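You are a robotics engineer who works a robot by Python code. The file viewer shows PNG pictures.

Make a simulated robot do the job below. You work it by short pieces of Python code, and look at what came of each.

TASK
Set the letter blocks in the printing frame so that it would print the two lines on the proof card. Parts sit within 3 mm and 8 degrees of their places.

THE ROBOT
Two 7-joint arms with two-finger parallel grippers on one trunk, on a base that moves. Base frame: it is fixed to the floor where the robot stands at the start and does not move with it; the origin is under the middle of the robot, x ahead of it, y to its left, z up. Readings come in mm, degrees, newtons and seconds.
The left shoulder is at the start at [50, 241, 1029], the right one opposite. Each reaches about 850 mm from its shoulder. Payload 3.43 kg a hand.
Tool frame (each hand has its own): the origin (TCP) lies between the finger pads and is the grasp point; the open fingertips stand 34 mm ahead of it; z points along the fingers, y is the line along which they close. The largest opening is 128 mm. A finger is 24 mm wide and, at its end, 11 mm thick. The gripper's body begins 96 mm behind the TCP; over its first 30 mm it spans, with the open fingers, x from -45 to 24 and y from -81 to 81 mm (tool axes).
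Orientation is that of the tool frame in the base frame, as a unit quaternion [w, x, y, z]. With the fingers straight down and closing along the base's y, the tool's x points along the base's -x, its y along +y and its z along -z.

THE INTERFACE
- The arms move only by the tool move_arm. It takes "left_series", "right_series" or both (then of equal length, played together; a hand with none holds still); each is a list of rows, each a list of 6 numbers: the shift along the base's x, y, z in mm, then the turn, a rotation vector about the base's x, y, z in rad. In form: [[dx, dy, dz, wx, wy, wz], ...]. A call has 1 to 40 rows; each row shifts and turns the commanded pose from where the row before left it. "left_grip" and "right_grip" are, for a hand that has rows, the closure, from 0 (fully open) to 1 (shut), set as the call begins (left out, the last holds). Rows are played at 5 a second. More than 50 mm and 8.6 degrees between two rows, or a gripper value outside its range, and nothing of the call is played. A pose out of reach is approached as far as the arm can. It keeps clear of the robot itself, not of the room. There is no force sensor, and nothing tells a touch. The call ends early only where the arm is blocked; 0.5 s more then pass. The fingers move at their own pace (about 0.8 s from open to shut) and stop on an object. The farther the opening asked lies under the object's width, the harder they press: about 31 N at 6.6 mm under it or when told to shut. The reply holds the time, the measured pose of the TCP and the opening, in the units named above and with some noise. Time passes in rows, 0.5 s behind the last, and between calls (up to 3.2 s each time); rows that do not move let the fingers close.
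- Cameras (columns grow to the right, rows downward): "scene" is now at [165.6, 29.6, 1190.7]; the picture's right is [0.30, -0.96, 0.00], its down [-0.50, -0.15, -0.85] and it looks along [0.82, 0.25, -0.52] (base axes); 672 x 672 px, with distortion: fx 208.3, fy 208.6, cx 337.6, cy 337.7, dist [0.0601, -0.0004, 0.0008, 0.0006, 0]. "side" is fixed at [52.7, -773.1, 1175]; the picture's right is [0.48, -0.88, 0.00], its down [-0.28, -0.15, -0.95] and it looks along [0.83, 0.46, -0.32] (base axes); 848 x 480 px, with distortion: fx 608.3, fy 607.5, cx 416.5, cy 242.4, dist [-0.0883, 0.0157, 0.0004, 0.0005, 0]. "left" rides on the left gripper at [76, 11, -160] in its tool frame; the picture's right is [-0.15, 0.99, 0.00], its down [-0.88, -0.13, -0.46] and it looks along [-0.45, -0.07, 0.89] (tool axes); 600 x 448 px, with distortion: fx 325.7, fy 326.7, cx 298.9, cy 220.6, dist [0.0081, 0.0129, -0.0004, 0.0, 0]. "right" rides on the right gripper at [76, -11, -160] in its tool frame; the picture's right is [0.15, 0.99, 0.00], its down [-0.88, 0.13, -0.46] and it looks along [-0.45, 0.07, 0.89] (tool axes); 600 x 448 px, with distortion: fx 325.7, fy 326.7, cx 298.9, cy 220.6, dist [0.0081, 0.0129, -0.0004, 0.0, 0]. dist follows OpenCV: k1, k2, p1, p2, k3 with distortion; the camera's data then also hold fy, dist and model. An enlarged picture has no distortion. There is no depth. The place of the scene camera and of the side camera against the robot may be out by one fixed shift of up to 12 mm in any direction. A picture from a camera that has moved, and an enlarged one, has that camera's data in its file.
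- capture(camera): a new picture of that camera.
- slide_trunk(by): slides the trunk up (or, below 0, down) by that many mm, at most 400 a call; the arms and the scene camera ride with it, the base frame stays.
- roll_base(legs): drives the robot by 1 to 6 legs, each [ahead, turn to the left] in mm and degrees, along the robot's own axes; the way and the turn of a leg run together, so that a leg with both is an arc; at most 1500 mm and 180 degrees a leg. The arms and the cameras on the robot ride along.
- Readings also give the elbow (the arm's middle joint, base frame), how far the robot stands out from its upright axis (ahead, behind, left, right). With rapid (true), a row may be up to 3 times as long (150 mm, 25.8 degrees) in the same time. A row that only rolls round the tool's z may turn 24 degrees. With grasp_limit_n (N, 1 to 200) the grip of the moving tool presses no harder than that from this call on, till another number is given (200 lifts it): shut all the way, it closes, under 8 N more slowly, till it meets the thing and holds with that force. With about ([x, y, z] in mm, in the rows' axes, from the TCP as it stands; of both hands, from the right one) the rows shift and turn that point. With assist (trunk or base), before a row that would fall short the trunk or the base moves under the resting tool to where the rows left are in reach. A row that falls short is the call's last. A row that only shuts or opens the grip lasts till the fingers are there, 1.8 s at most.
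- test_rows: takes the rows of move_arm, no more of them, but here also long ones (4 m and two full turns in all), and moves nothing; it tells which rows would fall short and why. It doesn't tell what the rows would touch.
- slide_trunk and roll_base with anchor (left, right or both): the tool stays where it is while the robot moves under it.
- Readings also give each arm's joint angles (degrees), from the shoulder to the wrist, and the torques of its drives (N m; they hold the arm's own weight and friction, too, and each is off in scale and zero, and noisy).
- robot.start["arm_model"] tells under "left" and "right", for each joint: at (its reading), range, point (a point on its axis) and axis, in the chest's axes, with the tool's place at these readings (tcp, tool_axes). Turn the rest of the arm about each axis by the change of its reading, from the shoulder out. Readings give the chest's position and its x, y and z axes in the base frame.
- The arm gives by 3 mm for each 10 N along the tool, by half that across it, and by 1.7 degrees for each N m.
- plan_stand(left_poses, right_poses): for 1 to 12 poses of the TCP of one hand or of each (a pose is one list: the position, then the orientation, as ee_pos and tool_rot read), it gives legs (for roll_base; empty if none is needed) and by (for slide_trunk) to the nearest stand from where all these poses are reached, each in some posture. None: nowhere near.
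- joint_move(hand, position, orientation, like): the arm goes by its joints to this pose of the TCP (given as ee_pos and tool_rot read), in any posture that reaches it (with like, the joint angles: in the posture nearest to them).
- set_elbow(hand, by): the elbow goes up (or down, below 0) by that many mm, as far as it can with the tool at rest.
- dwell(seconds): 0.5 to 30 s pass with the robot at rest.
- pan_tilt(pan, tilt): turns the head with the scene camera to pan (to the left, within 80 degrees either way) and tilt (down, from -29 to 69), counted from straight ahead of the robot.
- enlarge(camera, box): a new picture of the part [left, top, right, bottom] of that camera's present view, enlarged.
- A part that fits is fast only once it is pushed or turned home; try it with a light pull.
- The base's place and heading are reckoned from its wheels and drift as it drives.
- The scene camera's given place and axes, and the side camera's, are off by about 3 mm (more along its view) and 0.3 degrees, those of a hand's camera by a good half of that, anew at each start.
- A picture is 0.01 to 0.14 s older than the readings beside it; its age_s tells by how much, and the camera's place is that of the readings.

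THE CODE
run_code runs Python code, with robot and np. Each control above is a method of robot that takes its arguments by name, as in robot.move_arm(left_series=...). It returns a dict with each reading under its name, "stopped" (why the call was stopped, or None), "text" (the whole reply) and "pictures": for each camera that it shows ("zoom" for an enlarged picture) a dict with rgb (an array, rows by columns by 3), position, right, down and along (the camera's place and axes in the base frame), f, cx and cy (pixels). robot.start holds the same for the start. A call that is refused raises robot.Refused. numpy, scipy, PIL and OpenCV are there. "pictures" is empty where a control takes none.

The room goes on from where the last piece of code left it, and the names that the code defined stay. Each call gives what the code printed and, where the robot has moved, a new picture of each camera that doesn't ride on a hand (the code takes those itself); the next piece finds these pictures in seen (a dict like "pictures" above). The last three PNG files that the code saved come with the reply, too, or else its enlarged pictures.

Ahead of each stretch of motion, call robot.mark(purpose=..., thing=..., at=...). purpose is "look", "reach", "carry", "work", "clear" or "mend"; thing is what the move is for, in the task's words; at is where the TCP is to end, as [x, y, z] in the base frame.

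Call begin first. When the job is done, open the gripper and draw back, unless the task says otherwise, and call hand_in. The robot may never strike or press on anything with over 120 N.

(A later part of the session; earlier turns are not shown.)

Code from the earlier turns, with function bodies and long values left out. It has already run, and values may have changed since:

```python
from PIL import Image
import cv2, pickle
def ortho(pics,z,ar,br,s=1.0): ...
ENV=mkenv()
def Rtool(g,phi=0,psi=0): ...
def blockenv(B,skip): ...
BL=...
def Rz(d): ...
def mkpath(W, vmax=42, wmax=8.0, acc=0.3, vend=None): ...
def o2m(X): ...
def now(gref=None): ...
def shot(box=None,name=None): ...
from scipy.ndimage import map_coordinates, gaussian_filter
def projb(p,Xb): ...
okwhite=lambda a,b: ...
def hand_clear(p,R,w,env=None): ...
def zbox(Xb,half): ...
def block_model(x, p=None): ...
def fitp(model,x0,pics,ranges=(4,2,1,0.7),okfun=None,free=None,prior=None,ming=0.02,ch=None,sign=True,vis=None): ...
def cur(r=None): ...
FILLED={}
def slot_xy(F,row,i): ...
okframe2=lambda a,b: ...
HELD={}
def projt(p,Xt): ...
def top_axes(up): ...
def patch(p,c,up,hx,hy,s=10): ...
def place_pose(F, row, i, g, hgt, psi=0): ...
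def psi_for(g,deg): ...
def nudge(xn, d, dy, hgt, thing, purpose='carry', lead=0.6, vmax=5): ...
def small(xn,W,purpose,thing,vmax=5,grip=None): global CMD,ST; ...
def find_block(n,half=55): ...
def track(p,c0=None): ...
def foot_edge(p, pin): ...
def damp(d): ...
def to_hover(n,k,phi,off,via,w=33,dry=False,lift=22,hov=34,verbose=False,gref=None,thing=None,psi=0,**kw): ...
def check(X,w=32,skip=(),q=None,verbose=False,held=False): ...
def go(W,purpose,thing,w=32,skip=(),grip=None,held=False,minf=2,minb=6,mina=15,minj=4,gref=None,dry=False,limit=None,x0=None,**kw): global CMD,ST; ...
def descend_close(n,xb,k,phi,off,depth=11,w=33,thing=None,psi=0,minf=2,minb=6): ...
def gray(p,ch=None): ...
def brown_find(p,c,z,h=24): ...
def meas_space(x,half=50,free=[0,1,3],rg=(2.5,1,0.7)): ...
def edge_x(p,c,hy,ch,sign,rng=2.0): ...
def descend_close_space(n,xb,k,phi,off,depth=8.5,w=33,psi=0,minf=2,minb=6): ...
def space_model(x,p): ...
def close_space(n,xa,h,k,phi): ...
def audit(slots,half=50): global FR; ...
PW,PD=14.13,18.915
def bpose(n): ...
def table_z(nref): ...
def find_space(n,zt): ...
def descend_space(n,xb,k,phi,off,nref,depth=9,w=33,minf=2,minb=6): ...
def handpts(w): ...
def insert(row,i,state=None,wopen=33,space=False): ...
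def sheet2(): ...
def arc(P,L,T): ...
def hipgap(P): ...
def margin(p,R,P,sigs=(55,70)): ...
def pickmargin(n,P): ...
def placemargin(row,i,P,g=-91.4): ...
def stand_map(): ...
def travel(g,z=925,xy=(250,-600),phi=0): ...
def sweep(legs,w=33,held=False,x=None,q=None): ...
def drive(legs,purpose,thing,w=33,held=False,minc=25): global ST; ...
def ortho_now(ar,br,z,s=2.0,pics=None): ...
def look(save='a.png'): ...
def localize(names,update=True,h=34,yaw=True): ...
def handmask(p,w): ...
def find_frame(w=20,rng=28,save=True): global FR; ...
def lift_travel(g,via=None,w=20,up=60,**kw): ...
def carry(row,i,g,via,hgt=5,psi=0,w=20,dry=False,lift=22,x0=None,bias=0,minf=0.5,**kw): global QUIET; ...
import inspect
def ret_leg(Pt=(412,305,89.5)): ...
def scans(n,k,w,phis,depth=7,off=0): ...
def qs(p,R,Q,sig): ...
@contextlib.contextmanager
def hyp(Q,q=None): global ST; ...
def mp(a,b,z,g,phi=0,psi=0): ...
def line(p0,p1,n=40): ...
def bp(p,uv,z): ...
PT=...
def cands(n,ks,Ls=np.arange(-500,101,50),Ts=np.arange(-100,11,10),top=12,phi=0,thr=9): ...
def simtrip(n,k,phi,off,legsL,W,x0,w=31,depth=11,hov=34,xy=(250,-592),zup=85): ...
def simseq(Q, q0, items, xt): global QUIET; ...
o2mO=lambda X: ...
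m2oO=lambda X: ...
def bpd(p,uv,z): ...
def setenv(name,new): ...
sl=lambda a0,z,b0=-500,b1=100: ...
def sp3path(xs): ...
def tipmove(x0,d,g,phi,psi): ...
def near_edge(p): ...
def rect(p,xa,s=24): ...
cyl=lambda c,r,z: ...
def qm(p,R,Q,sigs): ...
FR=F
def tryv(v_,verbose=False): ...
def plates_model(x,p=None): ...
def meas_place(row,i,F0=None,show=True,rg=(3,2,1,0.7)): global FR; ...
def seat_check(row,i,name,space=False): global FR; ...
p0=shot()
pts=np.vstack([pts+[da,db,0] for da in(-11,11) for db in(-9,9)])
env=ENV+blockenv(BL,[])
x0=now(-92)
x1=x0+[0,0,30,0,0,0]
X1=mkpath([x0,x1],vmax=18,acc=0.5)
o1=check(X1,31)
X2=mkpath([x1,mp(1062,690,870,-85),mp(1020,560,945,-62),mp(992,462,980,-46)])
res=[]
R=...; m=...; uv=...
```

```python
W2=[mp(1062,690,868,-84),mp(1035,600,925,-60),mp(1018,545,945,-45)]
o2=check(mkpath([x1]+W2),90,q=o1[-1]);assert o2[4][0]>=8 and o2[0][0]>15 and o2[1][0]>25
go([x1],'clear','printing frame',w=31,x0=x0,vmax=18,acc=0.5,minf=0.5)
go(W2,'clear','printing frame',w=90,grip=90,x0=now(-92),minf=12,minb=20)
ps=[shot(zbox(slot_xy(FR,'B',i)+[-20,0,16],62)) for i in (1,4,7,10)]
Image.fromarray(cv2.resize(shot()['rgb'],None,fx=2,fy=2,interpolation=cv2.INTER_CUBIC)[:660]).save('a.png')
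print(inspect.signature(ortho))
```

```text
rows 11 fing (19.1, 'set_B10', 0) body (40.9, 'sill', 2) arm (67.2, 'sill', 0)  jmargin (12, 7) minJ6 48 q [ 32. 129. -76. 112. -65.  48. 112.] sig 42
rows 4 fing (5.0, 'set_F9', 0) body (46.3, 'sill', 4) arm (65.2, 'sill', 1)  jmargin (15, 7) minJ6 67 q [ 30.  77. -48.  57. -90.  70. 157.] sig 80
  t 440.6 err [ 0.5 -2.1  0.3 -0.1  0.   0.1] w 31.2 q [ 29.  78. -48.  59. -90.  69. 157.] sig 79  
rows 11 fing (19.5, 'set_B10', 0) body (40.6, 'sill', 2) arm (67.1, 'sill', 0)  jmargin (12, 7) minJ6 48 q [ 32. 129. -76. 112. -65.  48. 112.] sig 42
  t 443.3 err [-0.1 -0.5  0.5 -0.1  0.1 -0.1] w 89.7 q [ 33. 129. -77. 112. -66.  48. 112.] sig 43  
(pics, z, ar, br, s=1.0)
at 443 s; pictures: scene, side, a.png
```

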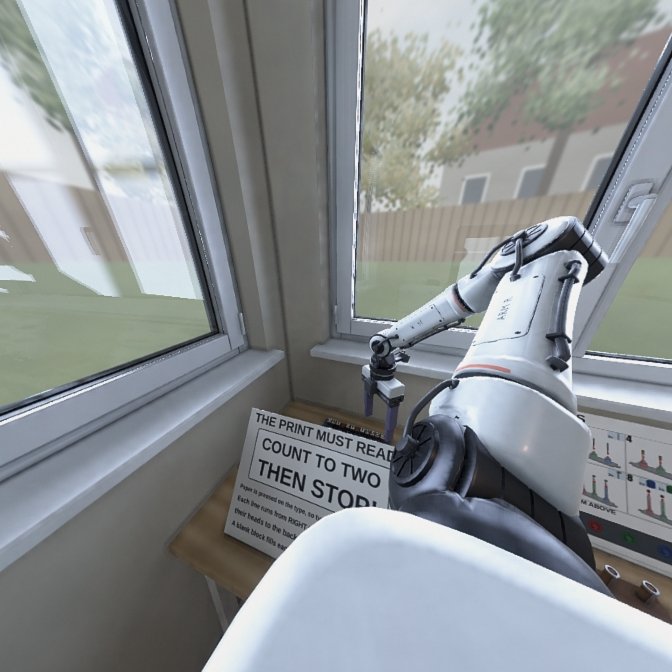

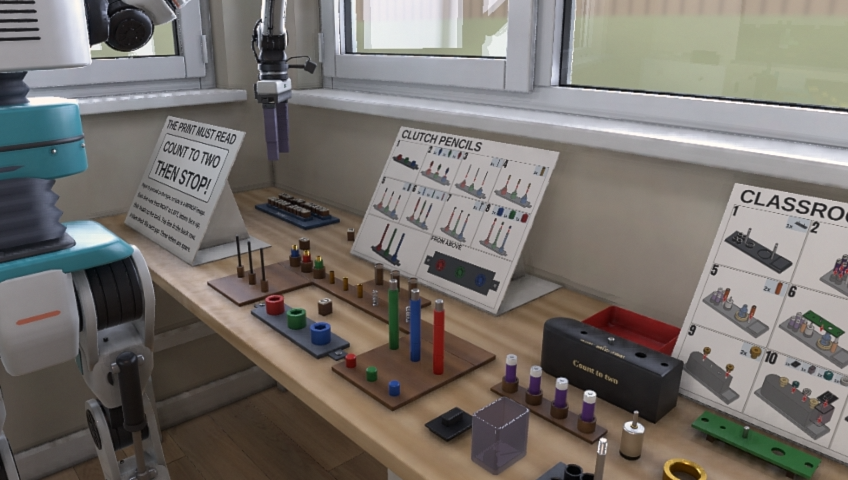

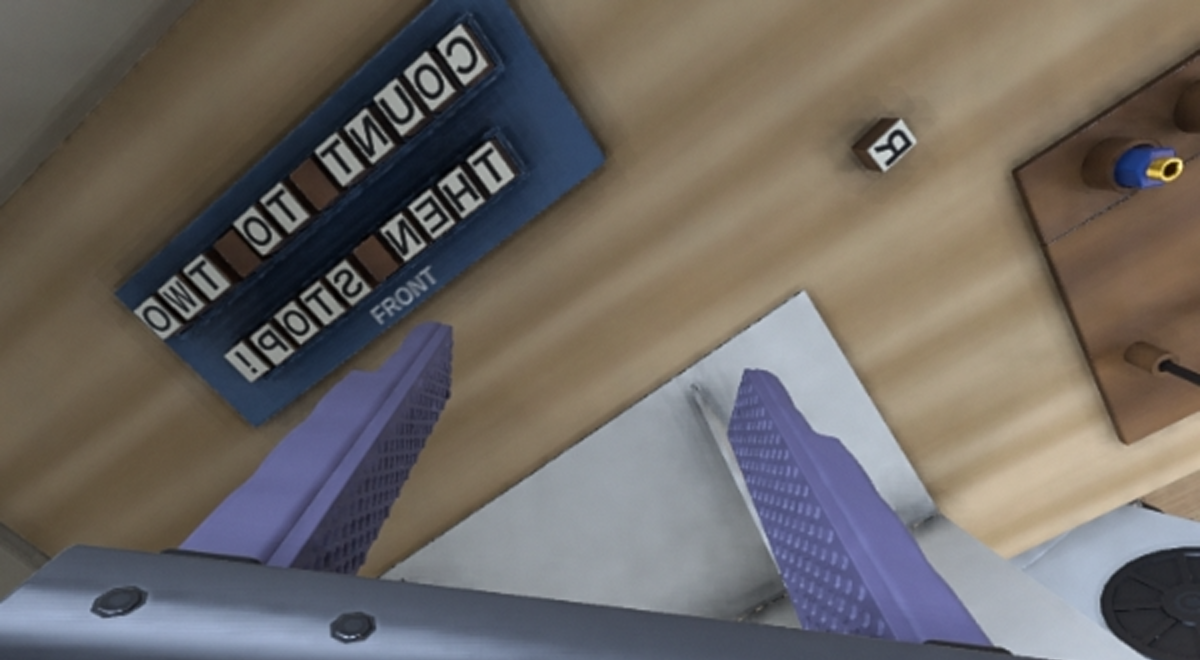

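```python
letters=[k_ for k_,n in FILLED.items() if not n.startswith('sp')]
def allplates(x,p=None): return np.vstack([block_model(np.r_[slot_xy(x,*k_)+[0,0,15.8],x[3]],p) for k_ in letters])
Ff,inf=fitp(allplates,FR,ps,ranges=(4,2,1,0.7),okfun=okwhite);print('frame',Ff.round(2),inf['n'],inf['med'])
for k_ in sorted(letters):
    s=slot_xy(Ff,*k_);pb=shot(zbox(s+[0,0,16],50))
    xa,ia=fitp(block_model,[*(s+[0,0,15.8]),Ff[3],PW,PD,PT],[pb],ranges=(1.5,1,0.7),okfun=okwhite,free=[0,1,3])
    print(k_,FILLED[k_],(Rz(Ff[3]).T@(xa[:3]-s))[:2].round(1),'yaw',round(xa[3]-Ff[3],1),ia['n'],ia['med'])
sc=5;u,v=np.meshgrid(np.arange(45*sc,-45*sc,-1)/sc,np.arange(130*sc,-130*sc,-1)/sc,indexing='ij');Pn=np.stack([u.ravel(),v.ravel(),0*u.ravel()+16],1)@Rz(Ff[3]).T+Ff[:3]
pw=shot([40,0,300,220]);uv=projb(pw,Pn);im=np.stack([map_coordinates(pw['rgb'][...,k].astype(float),[uv[:,1],uv[:,0]],order=1) for k in range(3)],1).reshape(*u.shape,3).astype(np.uint8)
Image.fromarray(np.vstack([im,im[:,::-1]])).save('a.png')
s0=robot.start['pictures']['side']['rgb'];s1=robot.capture(camera='side')['pictures']['side']['rgb'];Image.fromarray(np.vstack([s0,s1])).save('b.png')
Image.fromarray(robot.enlarge(camera='side',box=[110,110,270,270])['pictures']['zoom']['rgb']).save('c.png')
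```

```text
frame [1101.65  613.    742.02   -3.07] 1721 0.219
('B', 0) C [-0.1  1. ] yaw 0.1 60 0.027
('B', 1) O4 [0.7 0.7] yaw 0.7 60 0.021
('B', 2) U [ 0.9 -0. ] yaw -0.1 60 0.015
('B', 3) N1 [-0.   0.5] yaw 0.5 60 0.015
('B', 4) T1 [ 0.7 -0. ] yaw -0.2 60 0.022
('B', 6) T5 [ 0.3 -0.5] yaw -0.1 60 0.029
('B', 7) O1 [ 0.4 -0.6] yaw 0.7 60 0.032
('B', 9) T2 [-0.5  0.1] yaw -0.4 60 0.031
('B', 10) W [-0.   0.1] yaw 0.3 60 0.046
('B', 11) O2 [-0.   0.1] yaw -0.2 60 0.027
('F', 0) T4 [0.1 0.6] yaw 0.2 60 0.024
('F', 1) H [-0.1  0.4] yaw 0.4 60 0.023
('F', 2) E [ 0.3 -0.3] yaw 0.1 60 0.02
('F', 3) N2 [ 0.2 -0.5] yaw -0.2 60 0.039
('F', 5) S [-0.5  0.1] yaw 0.7 60 0.027
('F', 6) T3 [-0.4 -0.1] yaw 0.4 60 0.034
('F', 7) O3 [-0.  -0.5] yaw 0.1 60 0.044
('F', 8) P [-0.9  0.1] yaw 0.2 60 0.039
('F', 9) ! [ 0.1 -0.1] yaw 0.1 60 0.021
at 443 s; pictures: a.png, b.png, c.png
```

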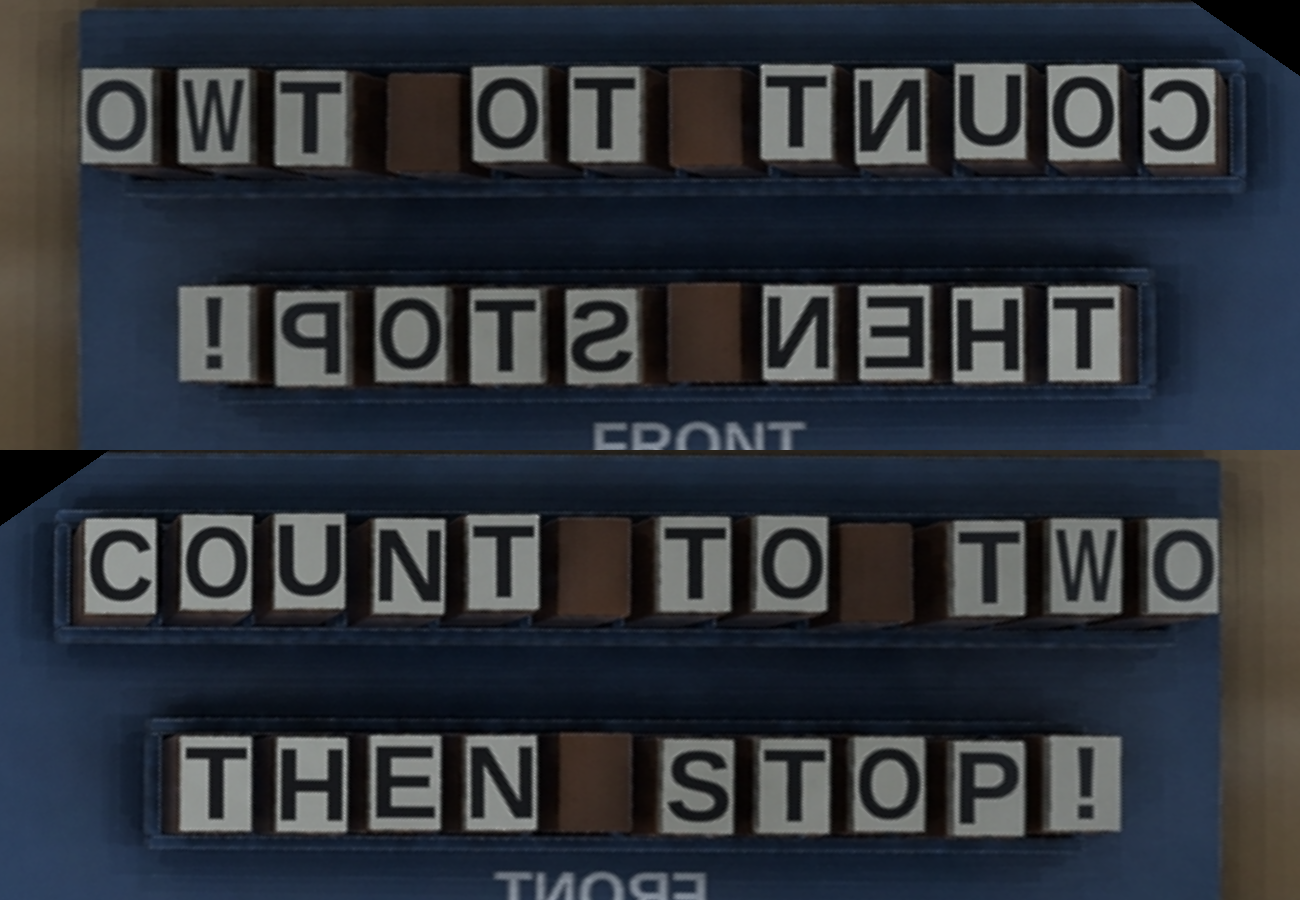

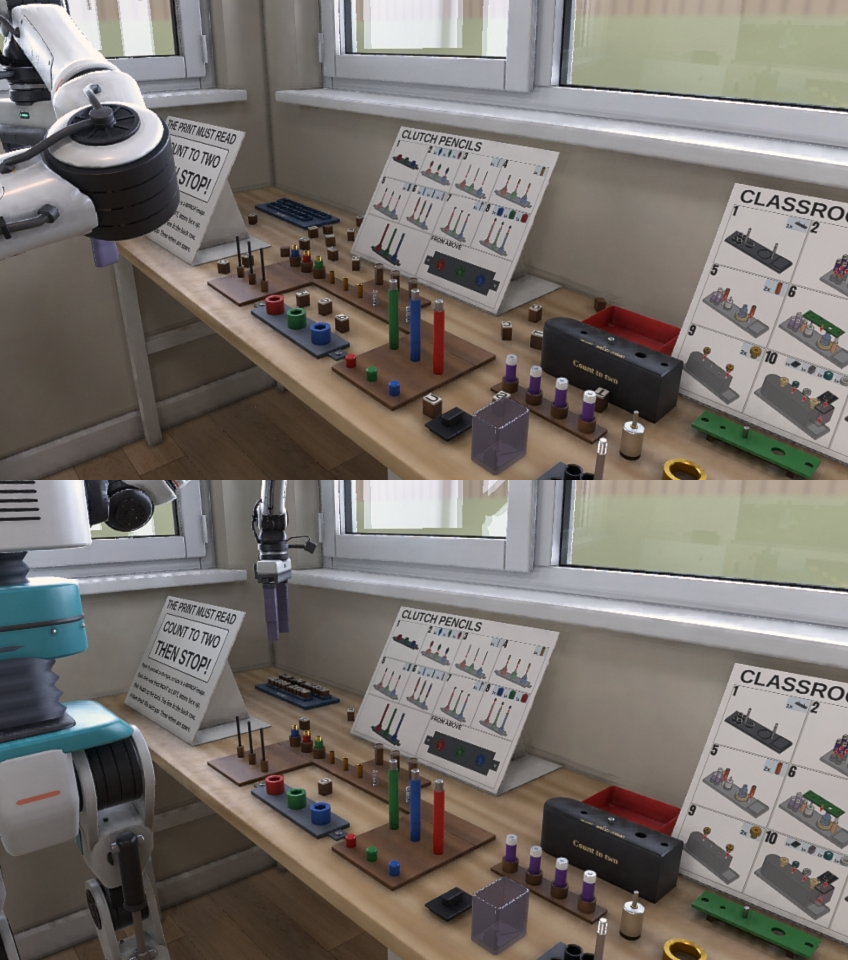

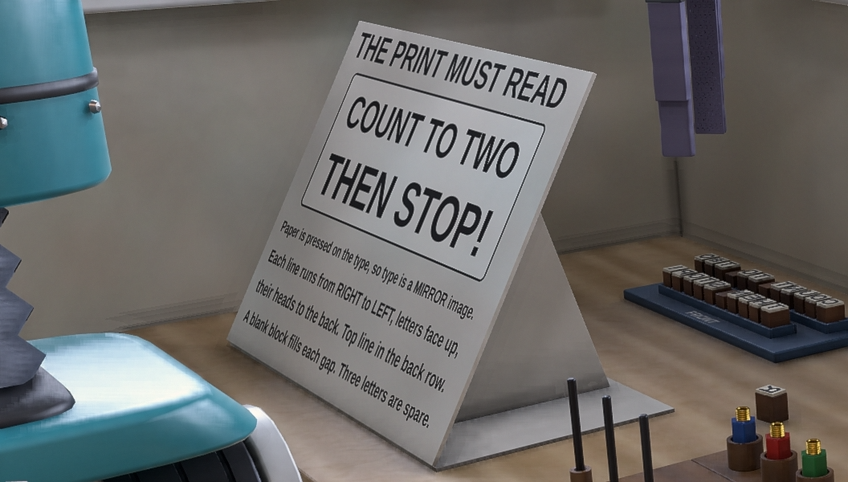

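Request:
hand_in()

```text
Handed in.
```

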